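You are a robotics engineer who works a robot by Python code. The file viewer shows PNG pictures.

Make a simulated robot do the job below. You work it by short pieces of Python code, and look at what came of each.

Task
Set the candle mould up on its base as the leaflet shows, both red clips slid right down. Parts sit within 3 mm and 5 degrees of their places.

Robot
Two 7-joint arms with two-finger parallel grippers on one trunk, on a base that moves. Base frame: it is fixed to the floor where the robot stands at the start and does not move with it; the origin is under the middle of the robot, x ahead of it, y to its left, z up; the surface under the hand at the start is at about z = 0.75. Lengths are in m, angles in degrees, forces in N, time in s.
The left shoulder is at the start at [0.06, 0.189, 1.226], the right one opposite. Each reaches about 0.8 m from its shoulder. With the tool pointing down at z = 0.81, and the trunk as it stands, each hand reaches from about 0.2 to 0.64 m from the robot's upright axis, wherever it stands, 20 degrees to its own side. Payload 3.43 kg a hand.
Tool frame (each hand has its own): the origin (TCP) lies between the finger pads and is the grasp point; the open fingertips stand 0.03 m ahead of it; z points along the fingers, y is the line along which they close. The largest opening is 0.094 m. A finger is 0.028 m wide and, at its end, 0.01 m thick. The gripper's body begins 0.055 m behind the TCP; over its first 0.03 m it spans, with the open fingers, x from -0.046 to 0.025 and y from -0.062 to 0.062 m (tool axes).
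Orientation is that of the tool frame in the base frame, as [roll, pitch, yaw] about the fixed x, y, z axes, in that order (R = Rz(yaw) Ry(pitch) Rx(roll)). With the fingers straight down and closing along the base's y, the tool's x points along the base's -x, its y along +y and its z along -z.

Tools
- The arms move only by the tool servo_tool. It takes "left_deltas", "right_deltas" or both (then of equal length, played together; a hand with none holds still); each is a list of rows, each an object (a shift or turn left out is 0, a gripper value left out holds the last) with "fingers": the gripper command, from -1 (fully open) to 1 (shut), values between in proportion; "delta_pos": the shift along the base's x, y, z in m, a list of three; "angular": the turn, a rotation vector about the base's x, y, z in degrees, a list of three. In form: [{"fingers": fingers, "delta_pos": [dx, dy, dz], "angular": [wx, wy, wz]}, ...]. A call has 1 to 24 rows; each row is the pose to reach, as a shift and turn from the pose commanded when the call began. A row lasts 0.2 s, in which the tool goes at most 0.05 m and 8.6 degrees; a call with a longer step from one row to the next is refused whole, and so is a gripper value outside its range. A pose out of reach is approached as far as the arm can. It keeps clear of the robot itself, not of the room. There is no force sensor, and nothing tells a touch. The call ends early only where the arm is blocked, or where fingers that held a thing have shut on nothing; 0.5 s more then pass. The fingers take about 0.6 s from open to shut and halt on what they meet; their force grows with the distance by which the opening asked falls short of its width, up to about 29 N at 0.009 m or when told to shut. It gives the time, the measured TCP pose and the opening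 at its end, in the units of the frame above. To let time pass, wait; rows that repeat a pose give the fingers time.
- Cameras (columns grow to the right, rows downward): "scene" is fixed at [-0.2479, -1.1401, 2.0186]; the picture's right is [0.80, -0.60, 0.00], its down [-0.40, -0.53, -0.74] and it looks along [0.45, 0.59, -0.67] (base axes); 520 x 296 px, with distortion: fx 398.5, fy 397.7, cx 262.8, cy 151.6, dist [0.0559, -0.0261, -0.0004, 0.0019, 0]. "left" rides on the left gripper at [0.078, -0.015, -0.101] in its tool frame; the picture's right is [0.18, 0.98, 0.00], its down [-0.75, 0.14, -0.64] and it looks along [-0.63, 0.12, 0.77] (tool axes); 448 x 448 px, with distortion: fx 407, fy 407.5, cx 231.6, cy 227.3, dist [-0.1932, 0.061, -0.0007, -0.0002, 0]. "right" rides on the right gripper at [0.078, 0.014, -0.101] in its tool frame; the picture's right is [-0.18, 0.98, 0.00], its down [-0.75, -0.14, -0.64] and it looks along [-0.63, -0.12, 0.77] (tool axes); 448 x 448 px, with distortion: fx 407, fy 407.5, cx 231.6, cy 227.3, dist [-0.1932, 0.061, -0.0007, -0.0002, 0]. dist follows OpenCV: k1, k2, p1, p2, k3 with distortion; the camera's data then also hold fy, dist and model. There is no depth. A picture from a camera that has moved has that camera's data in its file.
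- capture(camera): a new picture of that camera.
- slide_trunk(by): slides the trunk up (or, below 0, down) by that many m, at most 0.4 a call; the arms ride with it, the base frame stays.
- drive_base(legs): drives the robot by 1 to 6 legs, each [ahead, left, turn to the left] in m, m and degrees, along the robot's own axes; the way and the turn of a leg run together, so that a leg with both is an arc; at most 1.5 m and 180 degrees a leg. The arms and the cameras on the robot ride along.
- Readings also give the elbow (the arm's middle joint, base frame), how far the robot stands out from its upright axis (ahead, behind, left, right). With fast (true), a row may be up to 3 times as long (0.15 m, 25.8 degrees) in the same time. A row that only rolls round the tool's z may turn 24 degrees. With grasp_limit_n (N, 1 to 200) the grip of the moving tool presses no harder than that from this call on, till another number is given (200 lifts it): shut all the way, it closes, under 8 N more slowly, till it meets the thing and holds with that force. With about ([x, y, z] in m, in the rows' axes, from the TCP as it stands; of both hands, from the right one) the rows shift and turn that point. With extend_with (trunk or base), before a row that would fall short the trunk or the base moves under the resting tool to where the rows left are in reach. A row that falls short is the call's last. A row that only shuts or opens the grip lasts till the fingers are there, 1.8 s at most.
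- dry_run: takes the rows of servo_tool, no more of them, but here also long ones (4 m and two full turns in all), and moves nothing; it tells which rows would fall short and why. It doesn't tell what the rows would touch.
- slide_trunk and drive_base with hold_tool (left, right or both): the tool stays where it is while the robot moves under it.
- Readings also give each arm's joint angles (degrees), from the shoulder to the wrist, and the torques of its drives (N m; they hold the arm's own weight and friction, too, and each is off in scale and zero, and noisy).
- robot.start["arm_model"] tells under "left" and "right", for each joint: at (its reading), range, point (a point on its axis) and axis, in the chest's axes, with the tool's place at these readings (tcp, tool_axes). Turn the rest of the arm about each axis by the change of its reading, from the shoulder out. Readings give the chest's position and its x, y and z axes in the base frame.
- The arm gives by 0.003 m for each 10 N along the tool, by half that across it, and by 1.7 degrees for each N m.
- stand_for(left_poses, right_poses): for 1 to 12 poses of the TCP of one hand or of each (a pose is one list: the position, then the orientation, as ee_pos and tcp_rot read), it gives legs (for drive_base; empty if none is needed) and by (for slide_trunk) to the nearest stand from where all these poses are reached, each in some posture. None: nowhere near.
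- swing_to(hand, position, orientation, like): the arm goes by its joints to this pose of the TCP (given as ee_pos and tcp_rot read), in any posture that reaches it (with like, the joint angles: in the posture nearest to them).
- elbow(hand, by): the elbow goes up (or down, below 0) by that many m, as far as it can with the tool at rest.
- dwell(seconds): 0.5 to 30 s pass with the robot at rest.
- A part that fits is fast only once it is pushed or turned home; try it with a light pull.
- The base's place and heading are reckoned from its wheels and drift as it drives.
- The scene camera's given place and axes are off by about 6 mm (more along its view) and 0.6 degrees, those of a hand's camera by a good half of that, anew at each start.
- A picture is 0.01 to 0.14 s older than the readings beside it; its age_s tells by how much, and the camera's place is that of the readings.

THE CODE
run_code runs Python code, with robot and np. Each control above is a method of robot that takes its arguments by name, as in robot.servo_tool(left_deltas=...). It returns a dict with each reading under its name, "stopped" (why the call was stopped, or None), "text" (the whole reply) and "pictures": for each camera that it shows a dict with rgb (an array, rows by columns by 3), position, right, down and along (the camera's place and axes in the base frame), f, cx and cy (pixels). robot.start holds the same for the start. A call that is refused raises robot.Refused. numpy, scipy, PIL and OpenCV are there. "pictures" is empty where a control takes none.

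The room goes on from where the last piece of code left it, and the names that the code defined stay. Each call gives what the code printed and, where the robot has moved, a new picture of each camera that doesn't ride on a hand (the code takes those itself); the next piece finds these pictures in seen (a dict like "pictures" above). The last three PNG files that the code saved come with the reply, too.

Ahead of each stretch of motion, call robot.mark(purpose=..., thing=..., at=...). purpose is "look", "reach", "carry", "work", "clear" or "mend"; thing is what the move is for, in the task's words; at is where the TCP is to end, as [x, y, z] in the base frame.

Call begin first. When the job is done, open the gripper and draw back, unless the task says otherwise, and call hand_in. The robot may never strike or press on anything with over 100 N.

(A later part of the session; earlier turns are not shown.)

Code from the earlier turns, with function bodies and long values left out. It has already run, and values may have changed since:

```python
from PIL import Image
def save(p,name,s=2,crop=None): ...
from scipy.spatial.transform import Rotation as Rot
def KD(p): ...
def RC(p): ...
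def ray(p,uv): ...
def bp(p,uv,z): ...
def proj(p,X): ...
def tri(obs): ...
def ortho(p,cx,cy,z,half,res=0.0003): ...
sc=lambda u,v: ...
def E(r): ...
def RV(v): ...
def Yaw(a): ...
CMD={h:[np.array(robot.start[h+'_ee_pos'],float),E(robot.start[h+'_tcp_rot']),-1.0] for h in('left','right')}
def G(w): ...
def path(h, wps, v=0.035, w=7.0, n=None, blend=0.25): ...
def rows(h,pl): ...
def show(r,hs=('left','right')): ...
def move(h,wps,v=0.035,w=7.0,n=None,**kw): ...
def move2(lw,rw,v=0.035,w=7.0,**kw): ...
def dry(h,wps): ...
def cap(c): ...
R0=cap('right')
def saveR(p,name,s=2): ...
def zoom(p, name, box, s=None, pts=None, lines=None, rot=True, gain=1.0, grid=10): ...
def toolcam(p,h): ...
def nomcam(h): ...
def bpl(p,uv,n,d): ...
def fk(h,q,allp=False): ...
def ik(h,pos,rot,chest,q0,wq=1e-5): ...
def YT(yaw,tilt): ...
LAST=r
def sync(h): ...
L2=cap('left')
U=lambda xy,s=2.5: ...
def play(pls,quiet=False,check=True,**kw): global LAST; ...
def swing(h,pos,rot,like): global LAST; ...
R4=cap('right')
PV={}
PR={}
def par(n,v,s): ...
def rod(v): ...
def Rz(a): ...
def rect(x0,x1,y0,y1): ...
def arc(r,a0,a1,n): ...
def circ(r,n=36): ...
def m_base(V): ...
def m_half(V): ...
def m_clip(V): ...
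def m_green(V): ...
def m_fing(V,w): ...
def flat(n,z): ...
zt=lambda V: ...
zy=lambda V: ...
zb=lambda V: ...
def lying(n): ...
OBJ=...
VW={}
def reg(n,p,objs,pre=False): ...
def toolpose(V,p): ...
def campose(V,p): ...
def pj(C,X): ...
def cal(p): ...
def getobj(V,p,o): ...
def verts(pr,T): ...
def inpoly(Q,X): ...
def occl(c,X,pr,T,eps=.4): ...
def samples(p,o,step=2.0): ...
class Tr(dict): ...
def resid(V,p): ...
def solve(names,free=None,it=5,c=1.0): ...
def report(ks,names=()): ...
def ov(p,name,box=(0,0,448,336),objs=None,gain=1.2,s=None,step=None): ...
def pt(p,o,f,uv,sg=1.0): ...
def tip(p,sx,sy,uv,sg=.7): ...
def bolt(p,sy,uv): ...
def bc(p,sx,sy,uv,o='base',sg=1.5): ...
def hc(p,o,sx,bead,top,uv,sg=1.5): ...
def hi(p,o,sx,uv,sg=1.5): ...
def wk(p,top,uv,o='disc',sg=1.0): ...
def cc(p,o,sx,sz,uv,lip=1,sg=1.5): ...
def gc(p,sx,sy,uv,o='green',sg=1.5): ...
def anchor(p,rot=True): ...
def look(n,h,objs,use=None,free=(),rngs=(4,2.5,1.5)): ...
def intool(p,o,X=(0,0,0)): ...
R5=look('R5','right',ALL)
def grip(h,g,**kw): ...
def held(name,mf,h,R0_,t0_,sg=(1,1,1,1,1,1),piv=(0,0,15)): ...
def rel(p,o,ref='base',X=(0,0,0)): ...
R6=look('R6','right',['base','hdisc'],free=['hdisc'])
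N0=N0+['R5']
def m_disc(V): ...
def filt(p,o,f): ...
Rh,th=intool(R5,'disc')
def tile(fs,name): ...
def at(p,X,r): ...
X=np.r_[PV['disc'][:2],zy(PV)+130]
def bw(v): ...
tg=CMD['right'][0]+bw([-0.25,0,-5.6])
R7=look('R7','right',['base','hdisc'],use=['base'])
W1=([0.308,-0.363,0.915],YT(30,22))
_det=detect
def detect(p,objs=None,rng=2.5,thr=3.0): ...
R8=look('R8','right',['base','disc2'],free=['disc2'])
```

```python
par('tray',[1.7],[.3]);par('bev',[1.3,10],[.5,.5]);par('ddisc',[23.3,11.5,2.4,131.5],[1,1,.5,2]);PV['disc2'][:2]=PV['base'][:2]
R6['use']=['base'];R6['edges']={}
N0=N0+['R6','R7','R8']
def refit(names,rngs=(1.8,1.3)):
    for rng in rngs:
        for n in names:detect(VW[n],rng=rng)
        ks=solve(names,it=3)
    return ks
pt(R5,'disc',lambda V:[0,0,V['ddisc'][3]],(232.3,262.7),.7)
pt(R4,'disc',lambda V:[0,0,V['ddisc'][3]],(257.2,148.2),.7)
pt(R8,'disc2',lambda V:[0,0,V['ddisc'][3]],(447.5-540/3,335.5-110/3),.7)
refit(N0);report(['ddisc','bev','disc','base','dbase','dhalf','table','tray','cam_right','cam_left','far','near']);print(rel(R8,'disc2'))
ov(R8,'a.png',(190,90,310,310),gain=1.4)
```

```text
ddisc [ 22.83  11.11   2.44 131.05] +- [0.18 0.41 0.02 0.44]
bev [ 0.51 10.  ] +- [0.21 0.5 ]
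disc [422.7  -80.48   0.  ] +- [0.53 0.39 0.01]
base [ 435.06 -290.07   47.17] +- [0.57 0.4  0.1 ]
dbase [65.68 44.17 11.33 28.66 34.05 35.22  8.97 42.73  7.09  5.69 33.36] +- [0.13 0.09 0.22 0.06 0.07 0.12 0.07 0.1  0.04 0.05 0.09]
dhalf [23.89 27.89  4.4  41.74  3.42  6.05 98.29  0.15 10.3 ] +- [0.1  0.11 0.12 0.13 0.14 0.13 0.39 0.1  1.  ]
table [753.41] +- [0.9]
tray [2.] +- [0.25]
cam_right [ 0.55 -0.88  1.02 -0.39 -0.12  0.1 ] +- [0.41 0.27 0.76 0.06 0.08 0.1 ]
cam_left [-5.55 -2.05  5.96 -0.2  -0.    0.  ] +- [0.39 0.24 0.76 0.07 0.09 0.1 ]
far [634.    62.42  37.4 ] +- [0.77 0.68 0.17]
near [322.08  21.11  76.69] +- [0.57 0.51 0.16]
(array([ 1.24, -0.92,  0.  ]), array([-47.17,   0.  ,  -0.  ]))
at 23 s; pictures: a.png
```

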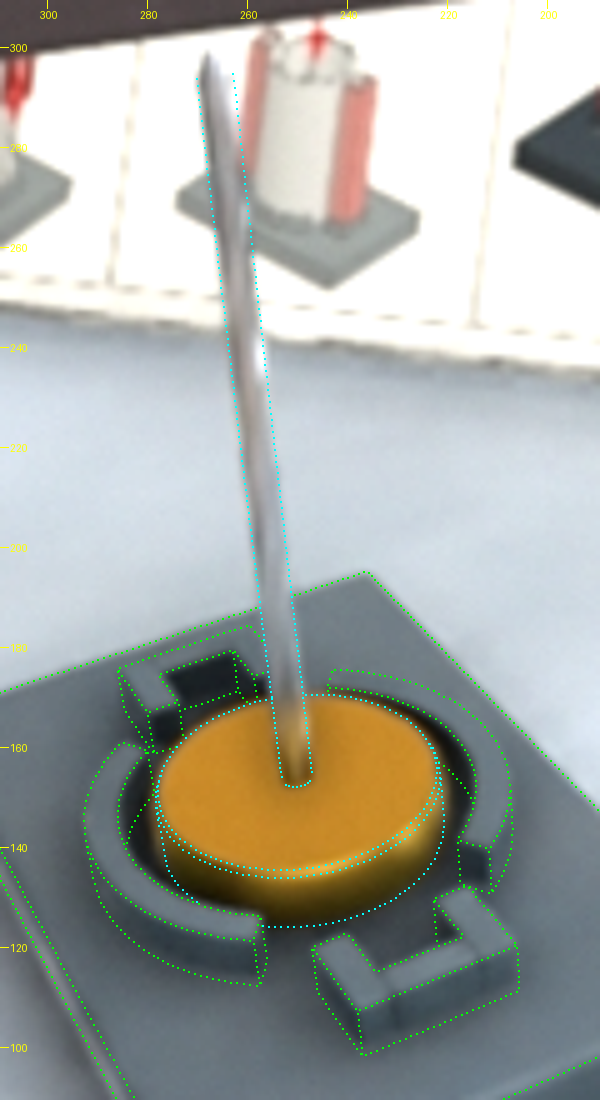

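```python
par('cham',[0.5],[.4])
_mb=m_base
def m_base(V):
    o=_mb(V);o[0]=(o[0][0],o[0][1],-V['cham'][0]);return o
OBJ['base']=(m_base,OBJ['base'][1])
def W(o,X,p=None): R,t=OBJ[o][1](PV,p);return (R@np.array(X,float)+t)/1000
g=W('far',[0,-1,PV['dhalf'][6]-5]);rg=YT(PV['far'][2]+90,0)
robot.mark(purpose='reach',thing='first mould half',at=[float(a) for a in g])
move('left',[(g+[0,0,0.058],rg,-1),(g+[0,0,0.045],)],w=8)
L5=look('L5','left',['far']);print(intool(L5,'far',(0,0,98)))
ov(L5,'a.png')
```

```text
t 27.1 stopped None chest [-0.0005, -0.0861, 1.2203]
left [0.6355, 0.0612, 0.8927] [179.9, 0.0, -52.6] w 0.0939 err mm [ 0.9 -0.4  1. ] deg [-0.06  0.08  0.  ]
   q [19.1, 70.0, 7.0, 62.2, 0.6, 41.0, 128.0] tau [-1.23, -18.25, -9.76, -4.15, 0.06, -0.08, -0.1]
v_L5 [-1.42  0.44  1.03 -0.08  0.06  0.  ] +- [0.1  0.1  0.13 0.06 0.06 0.08]
L5 pts [] edges 381 0.21
true-cmd mm [-0.85  0.41  2.18] deg [-0.21  0.13 -0.04]
(array([[-0.0007, -1.    ,  0.0015],
       [-1.    ,  0.0007,  0.0041],
       [-0.0041, -0.0015, -1.    ]]), array([-0.2259, -0.5962, 42.4658]))
at 27 s; pictures: scene, a.png
```

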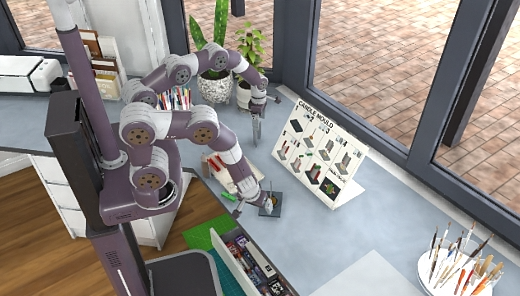

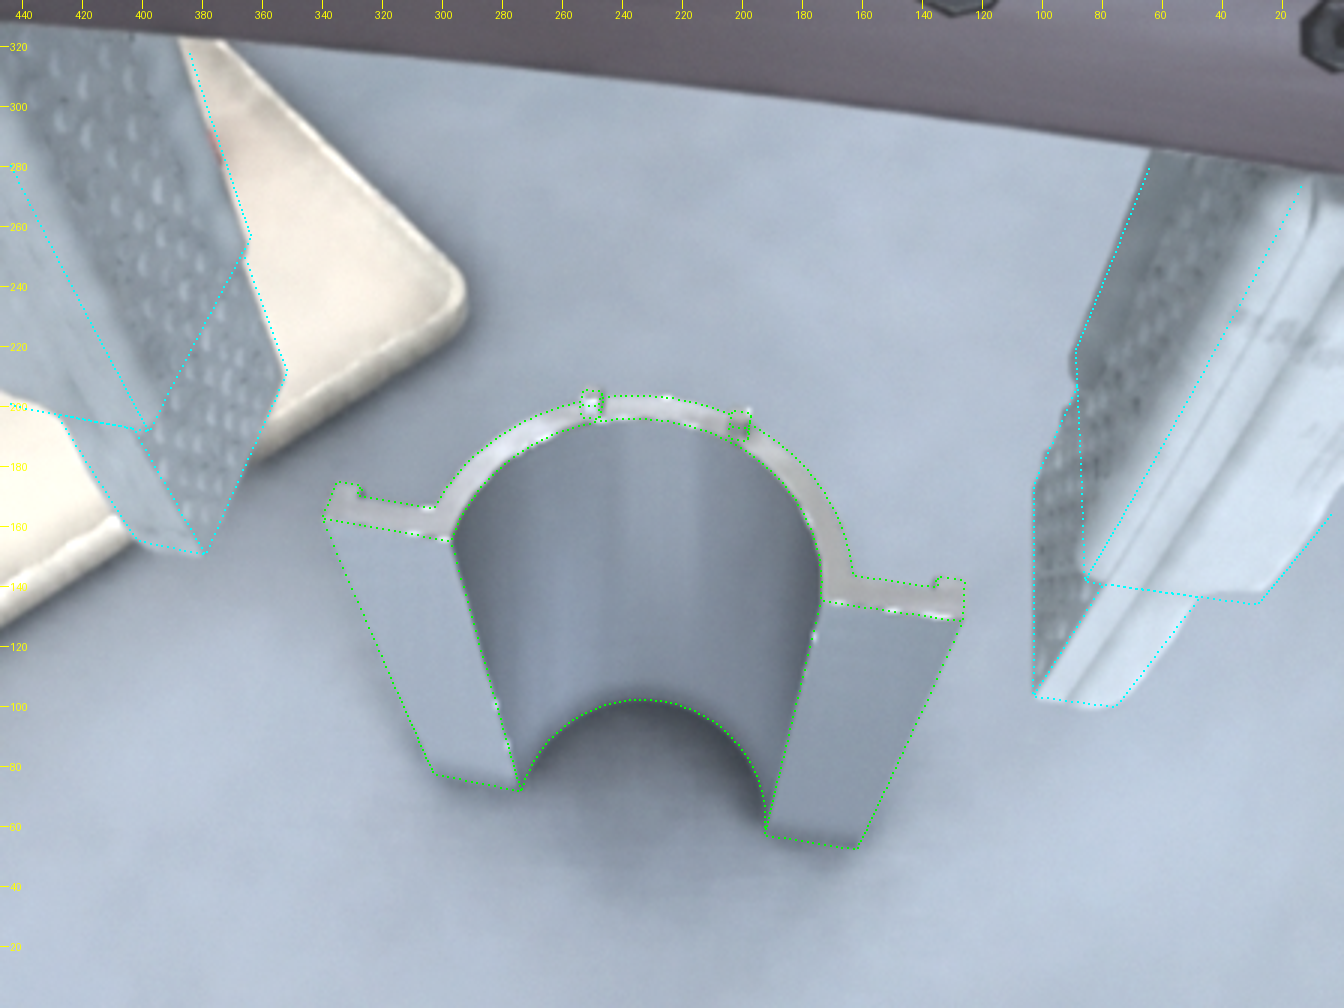

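```python
N0=N0+['L5'];refit(N0);report(['cham','dhalf','dbase','table','cam_left','far','base']);print(rel(R8,'disc2'))
anchor(L5)
g=W('far',[0,-1,PV['dhalf'][6]-5]);rg=YT(PV['far'][2]+90,0)
move('left',[(g,rg)],v=0.02)
L6=look('L6','left',['far']);print(intool(L6,'far',(0,0,98)))
Rh,th=intool(L6,'far');held('hfar',m_half,'left',Rh,th,(.5,.7,.15,.4,.4,.7))
assert abs(intool(L6,'far',(0,0,98))[1][1])<2
grip('left',1.0)
L7=look('L7','left',['hfar'],free=['hfar'])
ov(L7,'a.png')
```

```text
cham [1.45] +- [0.15]
dhalf [23.91 27.88  4.35 41.68  3.45  6.05 98.48  0.13 10.3 ] +- [0.07 0.08 0.09 0.11 0.1  0.1  0.33 0.07 1.  ]
dbase [65.83 44.32 12.52 28.7  34.13 35.18  7.67 42.8   7.09  5.72 33.39] +- [0.12 0.09 0.25 0.06 0.07 0.12 0.15 0.09 0.04 0.05 0.08]
table [752.94] +- [0.82]
cam_left [-5.72 -2.03  6.16 -0.22  0.    0.02] +- [0.37 0.22 0.73 0.06 0.08 0.1 ]
far [634.54  62.35  37.38] +- [0.54 0.54 0.14]
base [ 435.47 -290.11   47.14] +- [0.52 0.39 0.1 ]
(array([-0.29, -0.48,  0.  ]), array([-47.14,   0.  ,  -0.  ]))
anchor left true-cmd mm [-0.29  0.32  2.05] deg [-0.24  0.08 -0.05]
t 28.5 stopped None chest [-0.0005, -0.0861, 1.2203]
left [0.6347, 0.0614, 0.8454] [-179.6, 0.1, -52.6] w 0.0939 err mm [-0.4 -0.2 -1. ] deg [ 0.32 -0.26  0.02]
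   q [18.8, 78.0, 6.8, 56.1, -0.1, 39.3, 128.7] tau [-1.18, -19.3, -9.35, -3.57, 0.06, -0.18, -0.1]
v_L6 [-1.14 -0.04  0.56  0.03  0.16 -0.1 ] +- [0.04 0.04 0.05 0.04 0.05 0.06]
L6 pts [] edges 500 0.28
true-cmd mm [-0.13 -0.07 -1.01] deg [ 0.32  0.01 -0.09]
(array([[-0.0016, -1.    , -0.0046],
       [-1.    ,  0.0017, -0.0033],
       [ 0.0033,  0.0046, -1.    ]]), array([-1.    , -0.1582, -5.5283]))
t 29.8 stopped None chest [-0.0005, -0.0861, 1.2203]
left [0.6345, 0.0613, 0.8457] [-179.9, -0.1, -52.6] w 0.0833 err mm [-0.6 -0.3 -0.7] deg [-0.02 -0.14  0.02]
   q [18.9, 77.9, 6.8, 56.2, 0.2, 39.2, 128.4] tau [-1.45, -17.96, -8.72, -3.23, 0.14, -0.01, -0.08]
hfar [-0.18  0.01  0.31  0.19 -0.02 -0.02] +- [0.06 0.03 0.06 0.05 0.06 0.08]
v_L7 [-0.  0. -0. -0. -0. -0.] +- [0.9  0.9  0.9  0.13 0.13 0.13]
L7 pts [] edges 458 0.31
true-cmd mm [ 0.41 -0.56 -0.86] deg [ 0.04 -0.2  -0.01]
at 30 s; pictures: scene, a.png
```

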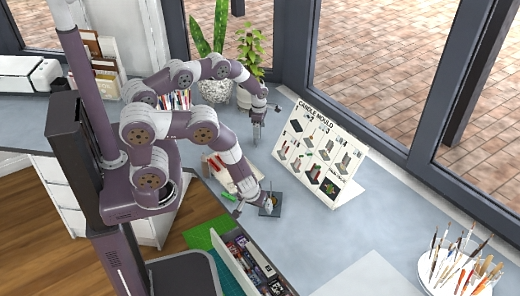

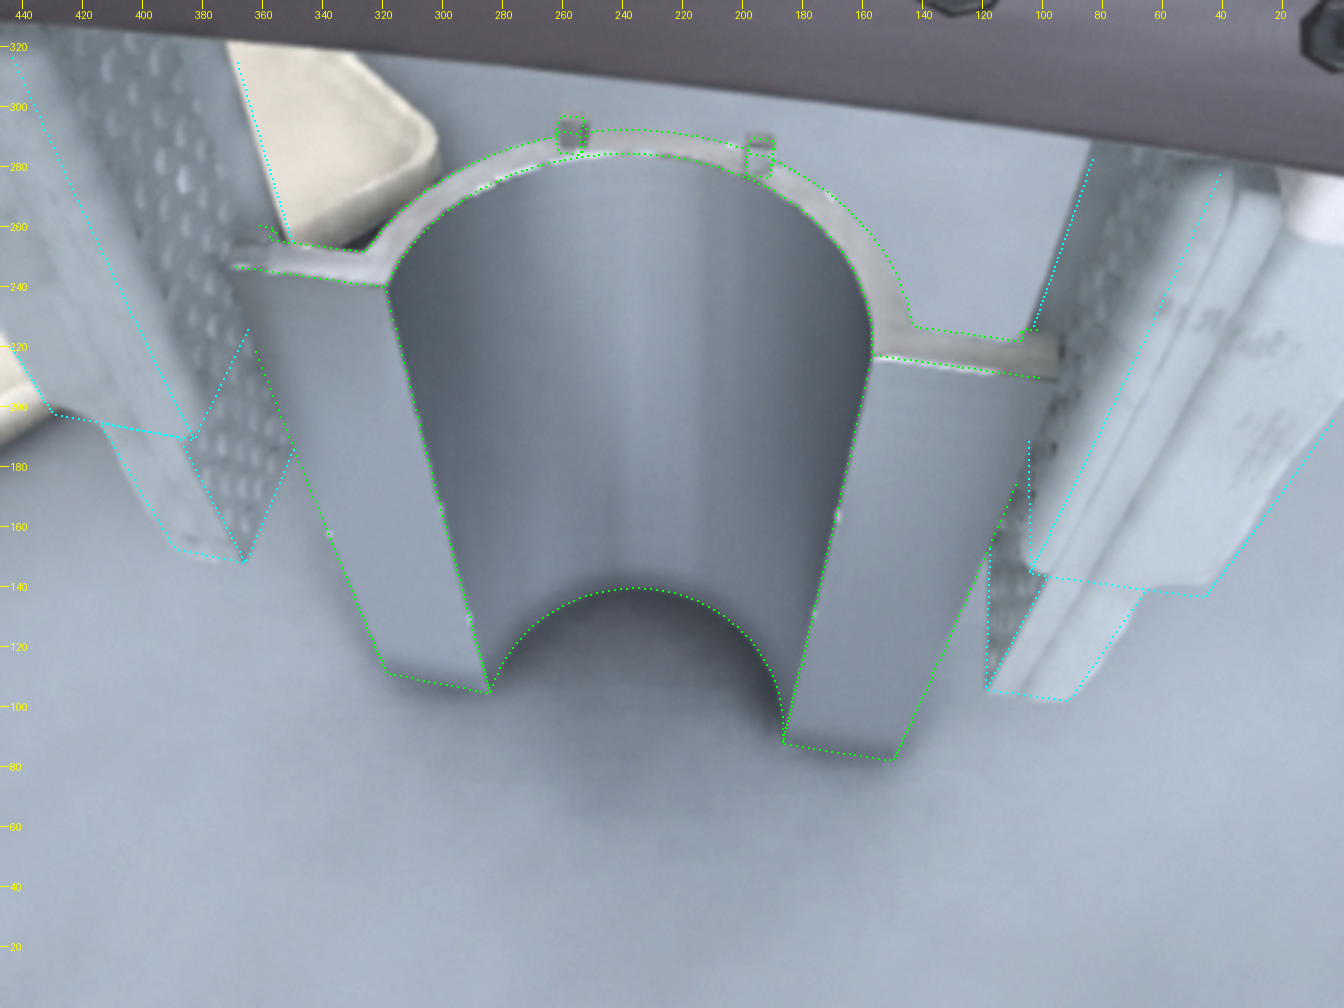

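```python
PR['dhalf'][0][3]=41.92;PR['dhalf'][1][3]=0.05
N0=N0+['L6'];refit(N0);report(['cham','dhalf','dbase','dclip','table','cam_left','far','base']);print(rel(R8,'disc2'))
Rh,th=intool(L6,'far');held('hfar',m_half,'left',Rh,th,(.5,.7,.05,.4,.4,.7));detect(L7,rng=1.5);solve(['L7'],free=['hfar']);print(PV['hfar'])
def tcp_for(p,o,pos,yaw,ref='base'):
    Rh,th=intool(p,o);Rb,tb=OBJ[ref][1](PV,p);Ro=Rb@Rz(yaw);R=Ro@Rh.T
    return (Rb@np.array(pos,float)+tb-R@th)/1000,Rot.from_matrix(R)
c0=CMD['left'][0]
wp=[(c0+[0,0,0.025],),(c0+[-0.03,-0.04,0.05],YT(90,0)),([0.555,-0.12,0.90],YT(20,0)),tcp_for(L7,'hfar',(80,-35,40),180),tcp_for(L7,'hfar',(22,-33,33),180),tcp_for(L7,'hfar',(4,-14,26),180),tcp_for(L7,'hfar',(0,-0.5,16),180)]
robot.mark(purpose='carry',thing='first mould half',at=[float(a) for a in tcp_for(L7,'hfar',(0,-0.5,0),180)[0]])
move('left',wp,v=0.028,w=7.8)
def look2(n,h,hobj,static,free=(),rngs=(4,2.5,1.5)):
    o='right' if h=='left' else 'left'
    p=reg(n+h[0],cap(h),static+[hobj]);q=reg(n+o[0],cap(o),static+[hobj,'of_'+h]);q['mate']=p;q['use']=static+[hobj]
    for rng in rngs:
        detect(p,rng=rng);detect(q,static,rng=rng);solve([p['n'],q['n']],free=['v_']+list(free),it=3)
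    print('own view',rel(p,hobj))
    for rng in (2.5,1.5):
        detect(p,rng=rng);detect(q,rng=rng);ks=solve([p['n'],q['n']],free=['v_',hobj]+list(free),it=3)
    report(ks,[p['n'],q['n']]);print('both views',rel(p,hobj))
    R,t=toolpose(PV,p);print('true-cmd mm',np.round(t-CMD[h][0]*1000,2),'deg',np.round((Rot.from_matrix(R)*CMD[h][1].inv()).as_rotvec(degrees=True),2))
    return p,q
OW={'left':83.,'right':83.}
for h in('left','right'):OBJ['of_'+h]=((lambda V,h=h:m_fing(V,OW[h])+[(rect(-46,25,-62,62),-110,-55)]),lambda V,p:toolpose(V,p['mate']))
A,B=look2('h1','left','hfar',['base','disc2'],free=['disc2']);print(rel(A,'disc2'))
ov(A,'a.png',(80,0,400,200),gain=1.4);ov(B,'b.png',(150,50,330,300),gain=1.3)
```

```text
cham [1.56] +- [0.16]
dhalf [24.01 27.96  4.35 41.89  3.62  6.08 98.78  0.29 10.3 ] +- [0.04 0.05 0.07 0.04 0.09 0.08 0.25 0.06 1.  ]
dbase [65.89 44.38 12.68 28.74 34.16 35.18  7.59 42.84  7.1   5.73 33.42] +- [0.12 0.08 0.25 0.06 0.07 0.12 0.16 0.09 0.04 0.05 0.08]
dclip [ 9.62 11.84  2.62  4.47 91.87  2.5 ] +- [0.04 0.16 0.25 0.05 0.26 0.5 ]
table [752.47] +- [0.76]
cam_left [-5.61 -2.05  6.12 -0.24 -0.03  0.04] +- [0.34 0.21 0.7  0.06 0.07 0.1 ]
far [634.97  62.54  37.39] +- [0.44 0.46 0.13]
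base [ 435.58 -290.33   47.14] +- [0.51 0.38 0.1 ]
(array([-0.98, -0.24,  0.  ]), array([-47.14,   0.  ,  -0.  ]))
[-0.0536 -0.0006  0.0796  0.1774 -0.0782  0.0152]
t 36.4 stopped None chest [-0.0014, -0.0864, 1.2211]
left [0.4375, -0.2912, 0.8723] [180.0, 0.3, 137.5] w 0.0833 err mm [ 2.4 -1.3 -1.9] deg [-0.08 -0.12  0.43]
   q [-28.8, 64.2, 14.8, 68.8, 0.5, 32.0, 5.8] tau [-0.81, -17.95, -9.75, -3.99, 0.12, -0.04, -0.15]
own view (array([ 0.76, -3.87, 14.2 ]), array([-179.76,    0.03,   -0.18]))
disc2 [ 435.37 -290.41   -0.  ] +- [0.12 0.08 0.01]
hfar [-0.11  0.    0.15  0.19 -0.25  0.03] +- [0.04 0.02 0.04 0.05 0.05 0.06]
v_h1l [ 0.93 -0.55 -0.34  0.13  0.16 -0.06] +- [0.14 0.11 0.13 0.06 0.08 0.05]
v_h1r [ 0.28  0.27 -2.56 -0.19 -0.18 -0.02] +- [0.27 0.22 0.39 0.06 0.08 0.07]
h1l pts [] edges 1071 0.34
h1r pts [] edges 721 0.29
both views (array([ 0.68, -4.33, 13.89]), array([-179.7 ,   -0.05,   -0.08]))
true-cmd mm [ 3.1  -2.08 -2.04] deg [0.11 0.02 0.32]
(array([-0.19,  0.1 ,  0.  ]), array([-47.14,   0.  ,  -0.  ]))
at 36 s; pictures: scene, a.png, b.png
```

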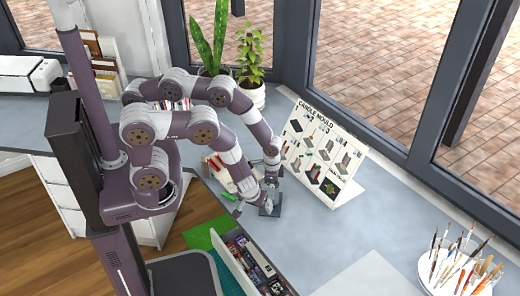

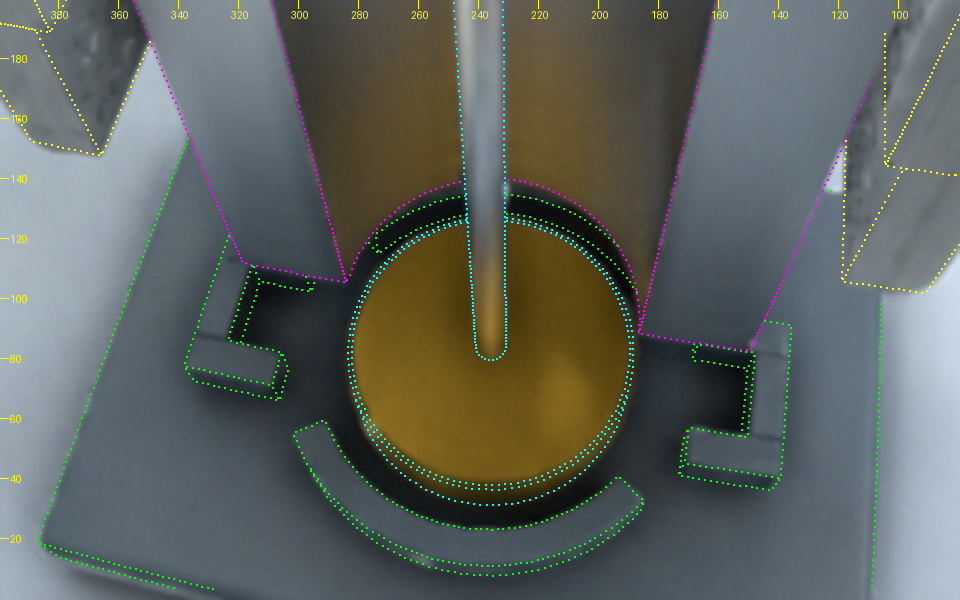

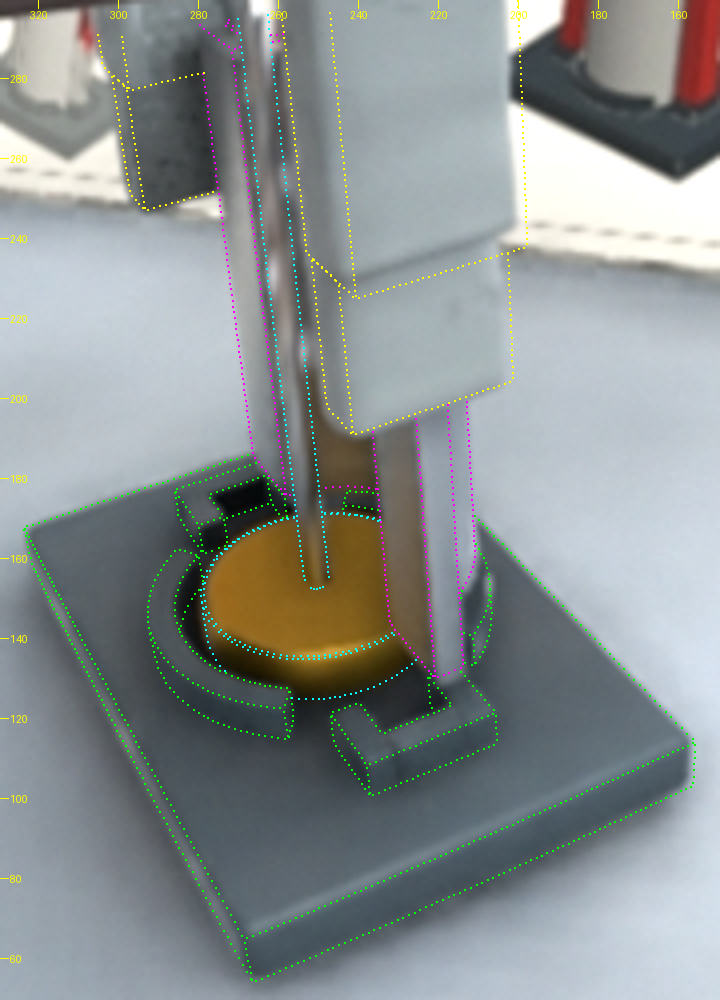

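```python
anchor(A)
move('left',[tcp_for(A,'hfar',(0,-0.6,13),180)],n=2)
A,B=look2('h2','left','hfar',['base','disc2'],free=['disc2']);print(rel(A,'disc2'))
ov(A,'a.png',(120,0,360,180),gain=1.5)
```

```text
anchor left true-cmd mm [ 3.1  -2.08 -2.04] deg [0.11 0.02 0.32]
t 37.7 stopped None chest [-0.0014, -0.0864, 1.2211]
left [0.4329, -0.288, 0.8708] [179.9, 0.2, 136.9] w 0.0833 err mm [-2.3  1.9 -0.5] deg [-0.06 -0.23 -0.19]
   q [-29.0, 63.5, 15.4, 69.8, 0.4, 31.0, 5.6] tau [-1.27, -18.23, -9.14, -3.39, 0.03, -0.06, -0.08]
own view (array([-0.01,  0.39, 13.28]), array([179.81,  -0.23,  -0.16]))
disc2 [ 434.77 -290.51   -0.  ] +- [0.13 0.09 0.01]
hfar [-0.08  0.01  0.13  0.27 -0.27  0.11] +- [0.04 0.02 0.04 0.05 0.05 0.06]
v_h2l [ 1.3  -0.81 -0.08  0.35  0.02  0.04] +- [0.15 0.11 0.13 0.06 0.08 0.05]
v_h2r [ 0.26  0.05 -2.34 -0.17 -0.14 -0.01] +- [0.27 0.23 0.39 0.06 0.08 0.07]
h2l pts [] edges 1047 0.33
h2r pts [] edges 676 0.3
both views (array([-0.16,  0.21, 12.95]), array([179.77,  -0.27,  -0.  ]))
true-cmd mm [-1.    0.07 -0.06] deg [ 0.27 -0.22 -0.15]
(array([-0.68,  0.47,  0.  ]), array([-47.14,   0.  ,  -0.  ]))
at 38 s; pictures: scene, a.png
```

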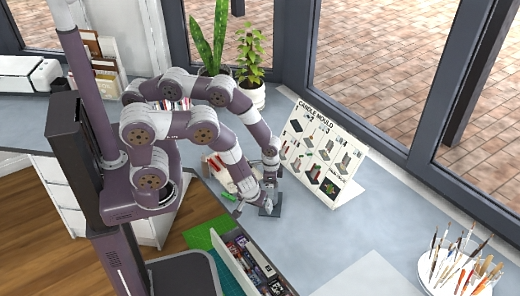

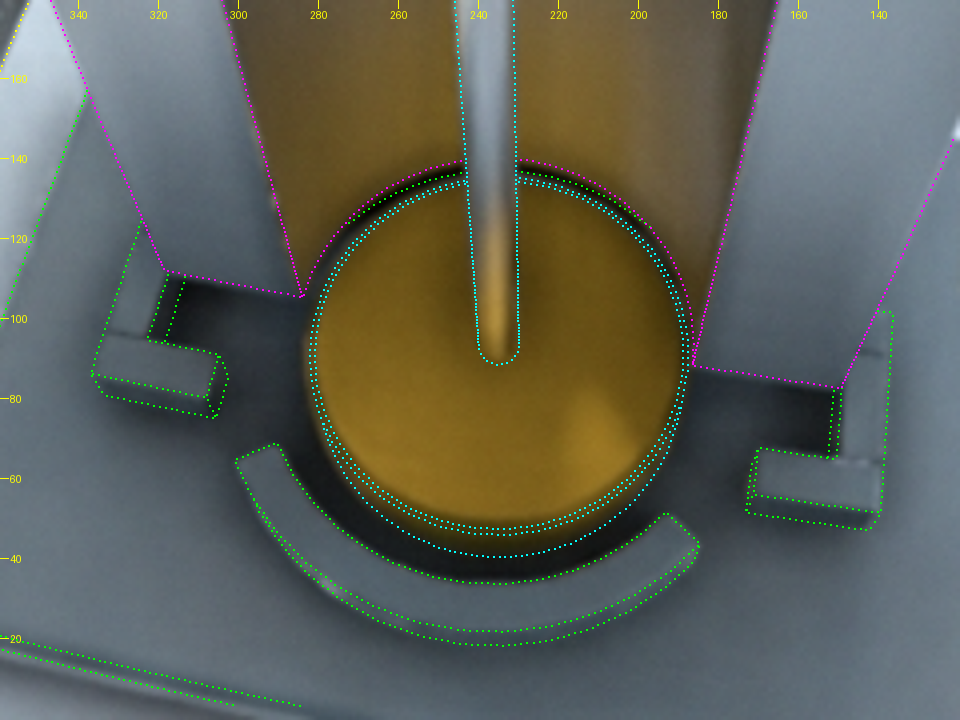

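```python
anchor(A)
p1,r1=tcp_for(A,'hfar',(0,-0.3,11),180);p2,_=tcp_for(A,'hfar',(0,-0.3,0),180)
move('left',[(p1,r1),(p2,)],n=5)
A,B=look2('h3','left','hfar',['base','disc2'],free=['disc2']);print(rel(A,'disc2'))
ov(A,'a.png',(120,0,360,180),gain=1.5);ov(B,'b.png',(170,80,310,210),gain=1.3)
```

```text
anchor left true-cmd mm [-1.    0.07 -0.06] deg [ 0.27 -0.22 -0.15]
t 38.9 stopped None chest [-0.0021, -0.0864, 1.2214]
left [0.4338, -0.2884, 0.8615] [-180.0, 0.2, 137.0] w 0.0833 err mm [-1.2  1.4  3.2] deg [-0.21 -0.13 -0.16]
   q [-28.8, 65.4, 15.3, 68.4, 0.9, 30.7, 5.0] tau [-0.85, -15.32, -8.25, -3.33, 0.0, -0.48, -0.14]
own view (array([0.37, 0.38, 2.72]), array([179.83,   0.13,  -0.14]))
disc2 [ 435.15 -289.81    0.  ] +- [0.12 0.08 0.01]
hfar [-0.1  -0.03  0.17  0.13 -0.44 -0.05] +- [0.04 0.02 0.04 0.05 0.06 0.06]
v_h3l [ 0.62 -0.55 -0.27  0.14  0.26 -0.04] +- [0.13 0.1  0.11 0.06 0.08 0.05]
v_h3r [-0.31 -0.52 -2.36 -0.22 -0.08  0.07] +- [0.28 0.24 0.4  0.06 0.09 0.07]
h3l pts [] edges 1001 0.31
h3r pts [] edges 633 0.29
both views (array([0.54, 0.05, 2.45]), array([179.98,   0.07,  -0.14]))
true-cmd mm [0.11 0.91 2.49] deg [-0.13  0.17 -0.18]
(array([0.09, 0.67, 0.  ]), array([-47.14,   0.  ,  -0.  ]))
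at 39 s; pictures: scene, a.png, b.png
```

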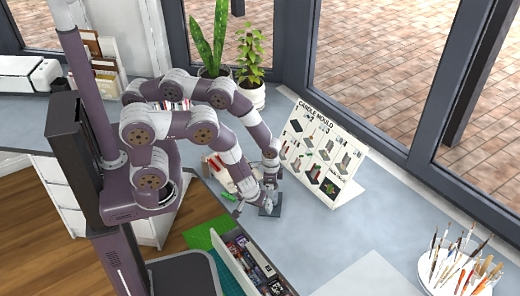

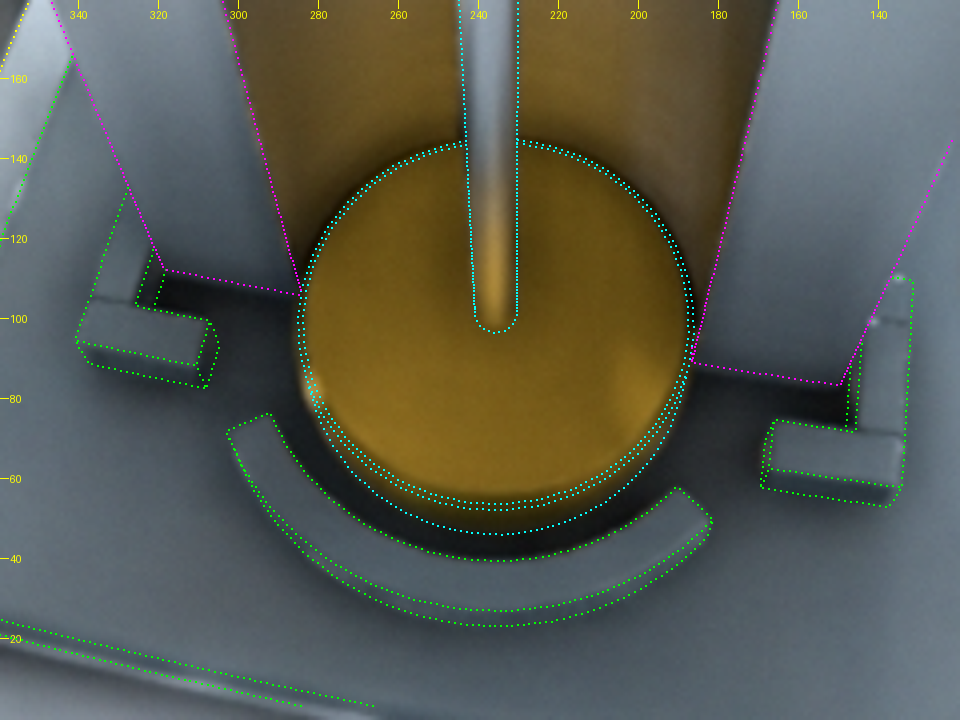

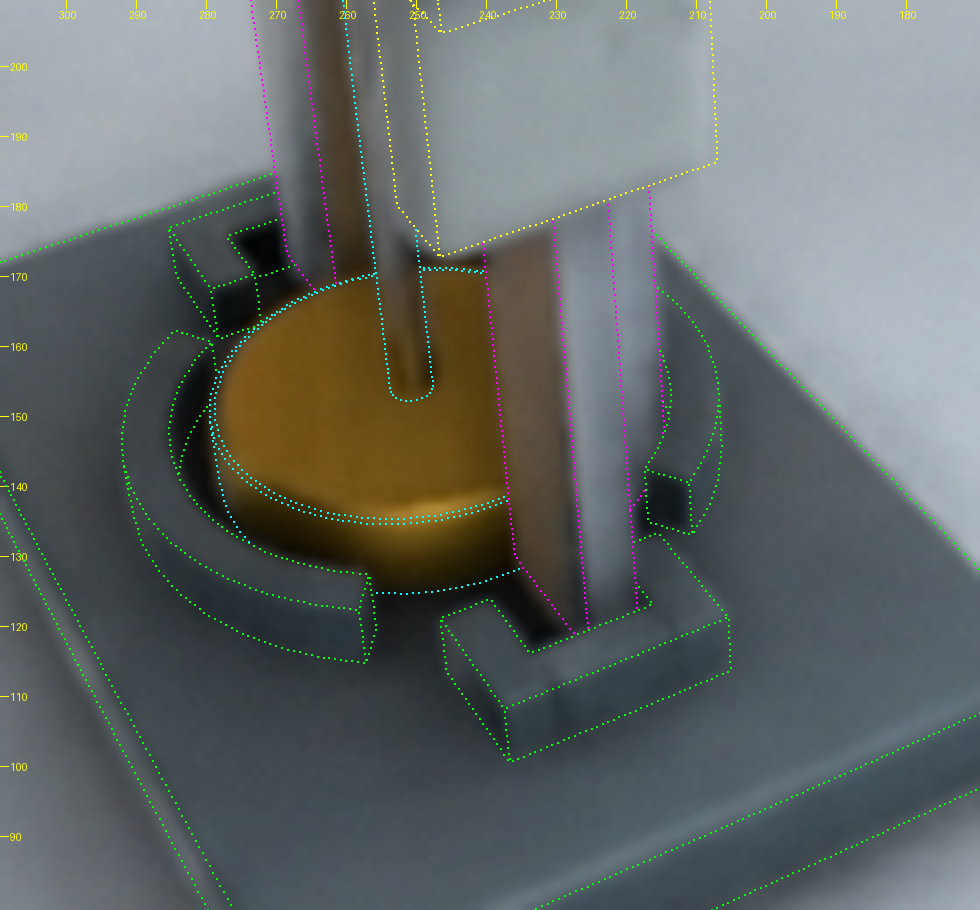

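```python
robot.mark(purpose='clear',thing='first mould half',at=[0.46,-0.20,0.96])
c0=CMD['left'][0]+bw([-0.3,-0.5,1.6]);r0=CMD['left'][1]
play({'left':[[c0,r0,1.0],[c0,r0,-1.0]]})
move('left',[(c0+[0,0,0.05],),(c0+[0,0,0.08],),(c0+[0.012,0.02,0.095],)],v=0.025)
def onbase(n,mf,x0,yaw0,sg,R0_=np.eye(3)):
    par(n,np.r_[x0,0,0,0],sg)
    def pose(V,p):
        Rb,tb=OBJ['base'][1](V,p);d=V[n];return Rb@rod(d[3:])@Rz(yaw0)@R0_,tb+Rb@d[:3]
    OBJ[n]=(mf,pose)
onbase('HF',m_half,[0,0,1],180,[1.5,1.5,2,.5,.5,1.5])
L8=look('L8','left',['base','disc2','HF'],free=['HF']);R9=look('R9','right',['base','disc2','HF'])
N0+=['L8','R9'];refit(N0);report(['HF','base','dbase','cham','dhalf','table','v_L8','v_R9','v_R8']);print(rel(R9,'disc2'))
ov(L8,'a.png',gain=1.4);ov(R9,'b.png',(170,80,330,310),gain=1.3)
```

```text
t 39.6 stopped None chest [-0.0016, -0.0868, 1.2212]
left [0.4332, -0.2901, 0.86] [179.9, 0.2, 137.0] w 0.0939 err mm [-1.9  0.2  0.1] deg [-0.13 -0.19 -0.16]
   q [-28.9, 65.4, 15.3, 68.3, 0.7, 30.8, 5.3] tau [-1.06, -18.02, -8.72, -3.03, 0.1, -0.14, -0.15]
t 41.5 stopped None chest [-0.0017, -0.0866, 1.2213]
left [0.4465, -0.2693, 0.9559] [179.9, 0.3, 137.0] w 0.0939 err mm [-0.6  1.   1. ] deg [-0.2  -0.27 -0.16]
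   q [-26.1, 50.3, 15.1, 78.0, 0.7, 36.3, 2.5] tau [-0.96, -16.23, -9.18, -3.73, 0.02, 0.01, -0.15]
HF [ 0.76  0.34  2.22  0.02 -0.15 -0.15] +- [0.16 0.21 0.4  0.16 0.11 0.13]
v_L8 [ 0.43 -0.15  0.27 -0.06 -0.02 -0.09] +- [0.26 0.28 0.31 0.09 0.08 0.08]
L8 pts [] edges 513 0.21
true-cmd mm [0.08 0.62 1.68] deg [-0.3  -0.24 -0.27]
v_R9 [-1.24 -0.15 -0.49 -0.3   0.13 -0.07] +- [0.25 0.18 0.21 0.04 0.06 0.06]
R9 pts [] edges 800 0.35
true-cmd mm [-0.39 -0.27  0.46] deg [-0.46  0.04  0.15]
HF [ 0.52 -0.52  0.86  0.04  0.02 -0.29] +- [0.15 0.12 0.3  0.09 0.11 0.09]
base [ 435.22 -290.19   47.15] +- [0.45 0.33 0.09]
dbase [65.73 44.36 12.65 28.64 34.08 35.16  7.71 42.7   7.05  5.73 33.33] +- [0.09 0.07 0.22 0.05 0.06 0.12 0.14 0.07 0.04 0.05 0.07]
cham [1.5] +- [0.14]
dhalf [24.02 27.97  4.31 41.92  3.62  6.08 98.83  0.28 10.3 ] +- [0.03 0.05 0.06 0.04 0.08 0.07 0.24 0.05 1.  ]
table [752.86] +- [0.71]
v_L8 [ 0.84 -0.58 -0.24  0.02  0.1  -0.1 ] +- [0.41 0.42 0.37 0.08 0.09 0.09]
v_R9 [ 0.16 -0.37 -2.17 -0.    0.03 -0.03] +- [0.46 0.44 0.44 0.07 0.09 0.08]
v_R8 [ 0.16  0.26 -0.72 -0.13 -0.08  0.01] +- [0.45 0.45 0.47 0.07 0.09 0.08]
(array([ 0.14, -0.04,  0.  ]), array([-47.15,   0.  ,  -0.  ]))
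at 41 s; pictures: scene, a.png, b.png
```

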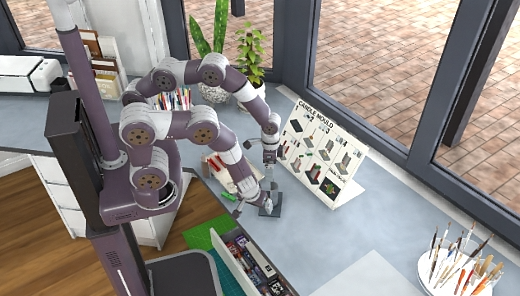

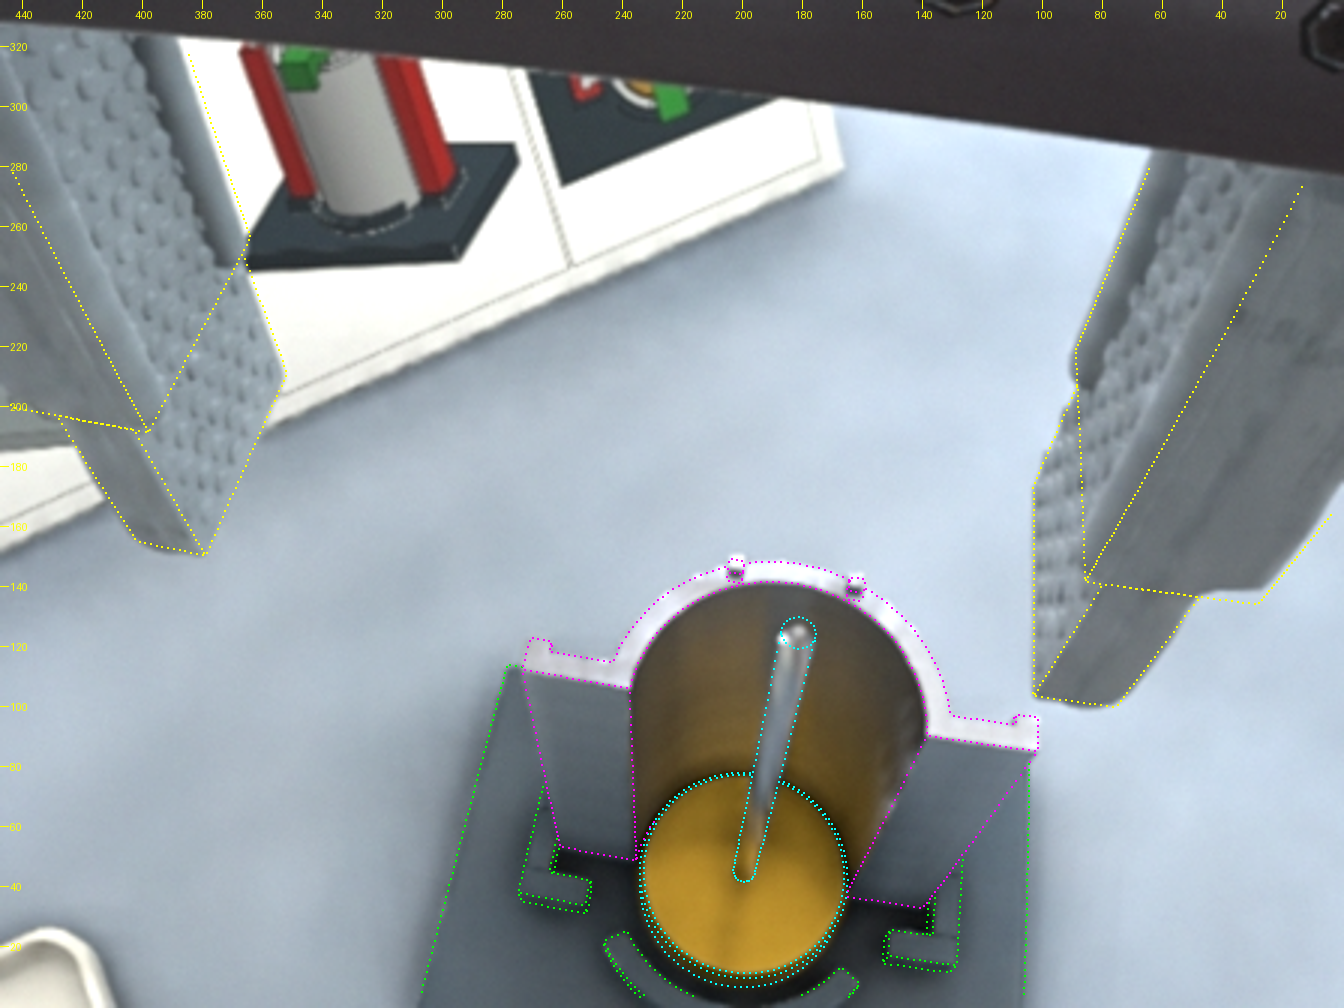

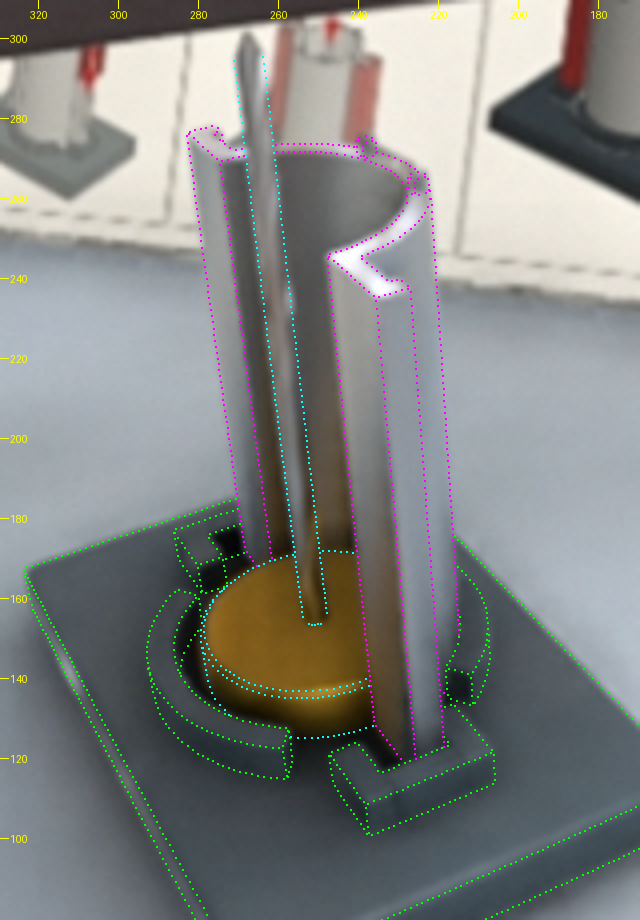

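```python
def chestT(): 
    return np.array(LAST['chest axes']).T,np.array(LAST['chest position'])
def ikw(h,pos,rot,q0):
    Rc,tc=chestT();return ik(h,Rc.T@(np.array(pos)-tc),Rot.from_matrix(Rc.T@rot.as_matrix()),np.zeros(3),np.array(q0,float))
def simswing(h,q1,q0=None,n=8,pt_=(0,0,.03)):
    Rc,tc=chestT();q0=np.array(LAST[h+'_joint angles'] if q0 is None else q0)
    for t in np.linspace(0,1,n+1):
        p,M,pts=fk(h,q0+(q1-q0)*t,True);print(round(t,2),'tip',Rc@(p+M@pt_)+tc,'cam',Rc@(p+M@[.078,0,-.101])+tc,'wrist',Rc@pts[5]+tc)
hv=[0.409,0.21,0.93]
q,e=ikw('left',hv,YT(-90,43),[49,45,35,80,-122,-45,4]);print(q,e);simswing('left',q)
```

```text
[  63.8531   49.0032   30.3594   81.9766 -144.3701  -57.4277   16.3216] 1.4334398888141532e-06
0.0 tip [ 0.4452 -0.2688  0.9285] cam [ 0.3876 -0.2148  1.0589] wrist [ 0.444  -0.2675  1.1635]
0.12 tip [ 0.5521 -0.1936  0.9236] cam [ 0.4693 -0.1374  1.0386] wrist [ 0.4981 -0.1934  1.1523]
0.25 tip [ 0.6277 -0.1171  0.9252] cam [ 0.5318 -0.0533  1.025 ] wrist [ 0.5356 -0.1112  1.1413]
0.38 tip [ 0.6696 -0.045   0.9261] cam [0.5717 0.0315 1.0144] wrist [ 0.5555 -0.0246  1.1305]
0.5 tip [0.677  0.0198 0.9221] cam [0.587  0.1122 1.0034] wrist [0.5576 0.0626 1.12  ]
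0.62 tip [0.651  0.076  0.9136] cam [0.5771 0.1851 0.9903] wrist [0.5424 0.1469 1.1096]
0.75 tip [0.5941 0.1231 0.9045] cam [0.5426 0.2478 0.9755] wrist [0.5112 0.2248 1.0995]
0.88 tip [0.511  0.1609 0.9007] cam [0.4853 0.2985 0.9612] wrist [0.4658 0.2932 1.0896]
1.0 tip [0.409  0.1895 0.9081] cam [0.409  0.3359 0.9507] wrist [0.409  0.3498 1.0799]
at 41 s; pictures: none, as the robot has not moved
```

```python
robot.mark(purpose='reach',thing='red clip',at=[0.44,0.16,0.90])
move('left',[([0.44,-0.06,0.97],YT(-30,0),G(0.032))],v=0.04)
hv=[0.44,0.16,0.90]
q,e=ikw('left',hv,YT(-90,43),[49,48,38,78,-122,-45,4]);print(q,e);simswing('left',q)
swing('left',hv,YT(-90,43),q)
L9=look('L9','left',['clip1','clip2','near'])
g=W('near',[0,14.6,PV['dhalf'][6]-5]);rg=YT(PV['near'][2]-90,0)
robot.mark(purpose='reach',thing='second mould half',at=[float(a) for a in g])
move('right',[([0.345,-0.24,0.96],YT(15,8)),([0.325,-0.05,0.945],YT(-8,0)),(g+[0,-0.008,0.065],rg),(g+[0,0,0.046],)])
R10=look('R10','right',['near','clip1','clip2']);print(intool(R10,'near',(0,0,98)))
ov(L9,'a.png');ov(R10,'b.png')
```

```text
t 43.7 stopped None chest [-0.0018, -0.0859, 1.2213]
left [0.4385, -0.0584, 0.9716] [-179.8, 0.3, 149.9] w 0.0319 err mm [-1.5  1.6  1.6] deg [-0.32 -0.16 -0.1 ]
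   q [-1.9, 28.5, 27.4, 106.2, 1.8, 17.8, -9.9] tau [-1.46, -12.04, -7.84, -2.45, 0.02, -0.05, -0.09]
[  55.367    51.4682   34.7915   77.6399 -136.5044  -53.8164   16.7228] 2.962181850550631e-07
0.0 tip [ 0.4373 -0.0576  0.9427] cam [ 0.3693 -0.0175  1.0731] wrist [ 0.4362 -0.056   1.1777]
0.12 tip [ 0.4991 -0.0174  0.9318] cam [0.415  0.0288 1.0503] wrist [ 0.4591 -0.0178  1.1634]
0.25 tip [0.5479 0.0152 0.9248] cam [0.4547 0.0737 1.0303] wrist [0.4763 0.0242 1.1485]
0.38 tip [0.5799 0.0406 0.9189] cam [0.4854 0.116  1.0118] wrist [0.4874 0.0692 1.1331]
0.5 tip [0.5924 0.0606 0.9121] cam [0.5046 0.1549 0.9938] wrist [0.4918 0.116  1.1172]
0.62 tip [0.5838 0.0778 0.9036] cam [0.5105 0.1905 0.9755] wrist [0.4893 0.1636 1.1009]
0.75 tip [0.5543 0.0951 0.8938] cam [0.5017 0.2236 0.9567] wrist [0.4797 0.2109 1.0842]
0.88 tip [0.5053 0.115  0.8845] cam [0.478  0.2551 0.9381] wrist [0.4632 0.2567 1.0672]
1.0 tip [0.44   0.1395 0.8781] cam [0.44   0.2859 0.9207] wrist [0.44   0.2998 1.0499]
t 46.5 stopped None chest [-0.0004, -0.0835, 1.219]
left [0.4407, 0.1603, 0.8998] [179.5, 42.9, 89.8] w 0.0319 err mm [ 0.7  0.3 -0.2] deg [ 0.1  -0.37  0.14]
   q [55.6, 62.7, 10.3, 95.7, -133.6, -50.2, 11.9] tau [-0.71, -15.68, -7.34, -0.95, 0.13, -0.79, -0.07]
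v_L9 [ 0.04  1.37  0.85  0.05 -0.04 -0.02] +- [0.19 0.29 0.33 0.1  0.07 0.05]
L9 pts [] edges 515 0.24
true-cmd mm [-0.1   0.91  1.46] deg [ 0.17 -0.47  0.15]
time: 48.7
left_ee_pos: [0.4408, 0.1606, 0.9001]
left_tcp_rot: [179.5, 42.8, 89.9]
left_gripper_width: 0.0319
left_joint angles: [55.5, 62.5, 10.3, 95.8, -133.6, -50.1, 12.0]
left_joint torques: [-0.98, -15.15, -7.1, -1.29, 0.18, -0.87, -0.1]
left_elbow: [0.3746, 0.2507, 1.306]
right_ee_pos: [0.34, -0.2287, 0.9576]
right_tcp_rot: [-180.0, 8.1, -166.1]
right_gripper_width: 0.093
right_joint angles: [-28.1, 49.6, -9.1, 131.4, 69.8, 0.8, -75.7]
right_joint torques: [-0.47, -12.7, -6.51, -1.92, -0.11, 0.02, 0.06]
right_elbow: [0.2453, -0.2448, 1.4218]
right hand out of reach, approached as far as the arm can: row 6 (row 6: the arm can't take that pose from this posture; short by 0.017 m and 2.0 degrees)
right joints allow a turn about the tool's z of: [250.0, -160.0]
trunk travel left (down, up): [-0.791, 0.199]
robot x, y, heading: [0.0041, -0.0812, -20.0]
stands out: [0.411, 0.262, 0.563, 0.282]
chest position: [-0.0001, -0.0836, 1.2201]
chest axes: [[0.9393, -0.3431, 0.0041], [0.3431, 0.9393, 0.0036], [-0.0051, -0.002, 1.0]]
Traceback (most recent call last):
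  File "code30", line 10, in <module>
    move('right',[([0.345,-0.24,0.96],YT(15,8)),([0.325,-0.05,0.945],YT(-8,0)),(g+[0,-0.008,0.065],rg),(g+[0,0,0.046],)])
    ~~~~^^^^^^^^^^^^^^^^^^^^^^^^^^^^^^^^^^^^^^^^^^^^^^^^^^^^^^^^^^^^^^^^^^^^^^^^^^^^^^^^^^^^^^^^^^^^^^^^^^^^^^^^^^^^^^^^^
  File "code3", line 47, in move
    def move(h,wps,v=0.035,w=7.0,n=None,**kw): return play({h:path(h,wps,v,w,n)},**kw)
                                                      ~~~~^^^^^^^^^^^^^^^^^^^^^^^^^^^^
  File "code13", line 16, in play
    print(r['text']); raise RuntimeError('stopped')
                      ^^^^^^^^^^^^^^^^^^^^^^^^^^^^^
RuntimeError: stopped
at 49 s; pictures: scene
```

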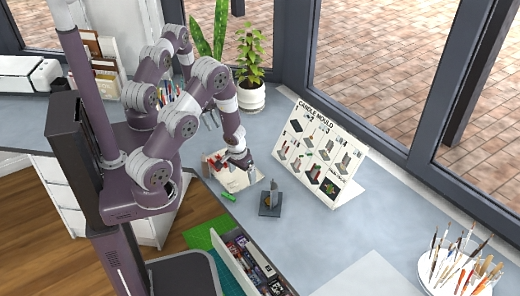

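```python
sync('right')
hv=g+[0,0,0.075]
q,e=ikw('right',hv,rg,[-65,55,0,105,0,22,53]);print(q,e);simswing('right',q,n=4)
swing('right',hv,rg,q)
R10=look('R10','right',['near','clip1','clip2']);print(intool(R10,'near',(0,0,98)))
ov(L9,'a.png');ov(R10,'b.png')
```

```text
right [ 0.3399 -0.2305  0.9578] [0.34, -0.2287, 0.9576]
[-63.9391  60.1794  -1.763   95.805    0.4476  26.0828  56.7949] 6.969362983108858e-08
0.0 tip [ 0.3429 -0.2275  0.9279] cam [ 0.2498 -0.2505  1.0464] wrist [ 0.3103 -0.2352  1.1605]
0.25 tip [ 0.3564 -0.1446  0.9197] cam [ 0.2649 -0.1723  1.0385] wrist [ 0.3299 -0.1765  1.151 ]
0.5 tip [ 0.346  -0.0728  0.9106] cam [ 0.263  -0.0962  1.0363] wrist [ 0.3369 -0.1117  1.1421]
0.75 tip [ 0.3256 -0.0176  0.9005] cam [ 0.2503 -0.0249  1.0329] wrist [ 0.3298 -0.0435  1.134 ]
1.0 tip [0.3079 0.0247 0.8917] cam [0.232  0.0427 1.0227] wrist [0.3079 0.0248 1.1267]
Traceback (most recent call last):
  File "code31", line 5, in <module>
    swing('right',hv,rg,q)
    ~~~~~^^^^^^^^^^^^^^^^^
  File "code13", line 21, in swing
    r=robot.swing_to(hand=h,position=[float(x) for x in pos],orientation=[float(x) for x in rot.as_euler('xyz',degrees=True)],like=[float(x) for x in like]);LAST=r
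Refused: it found no way there; nothing moved
at 49 s; pictures: scene
```

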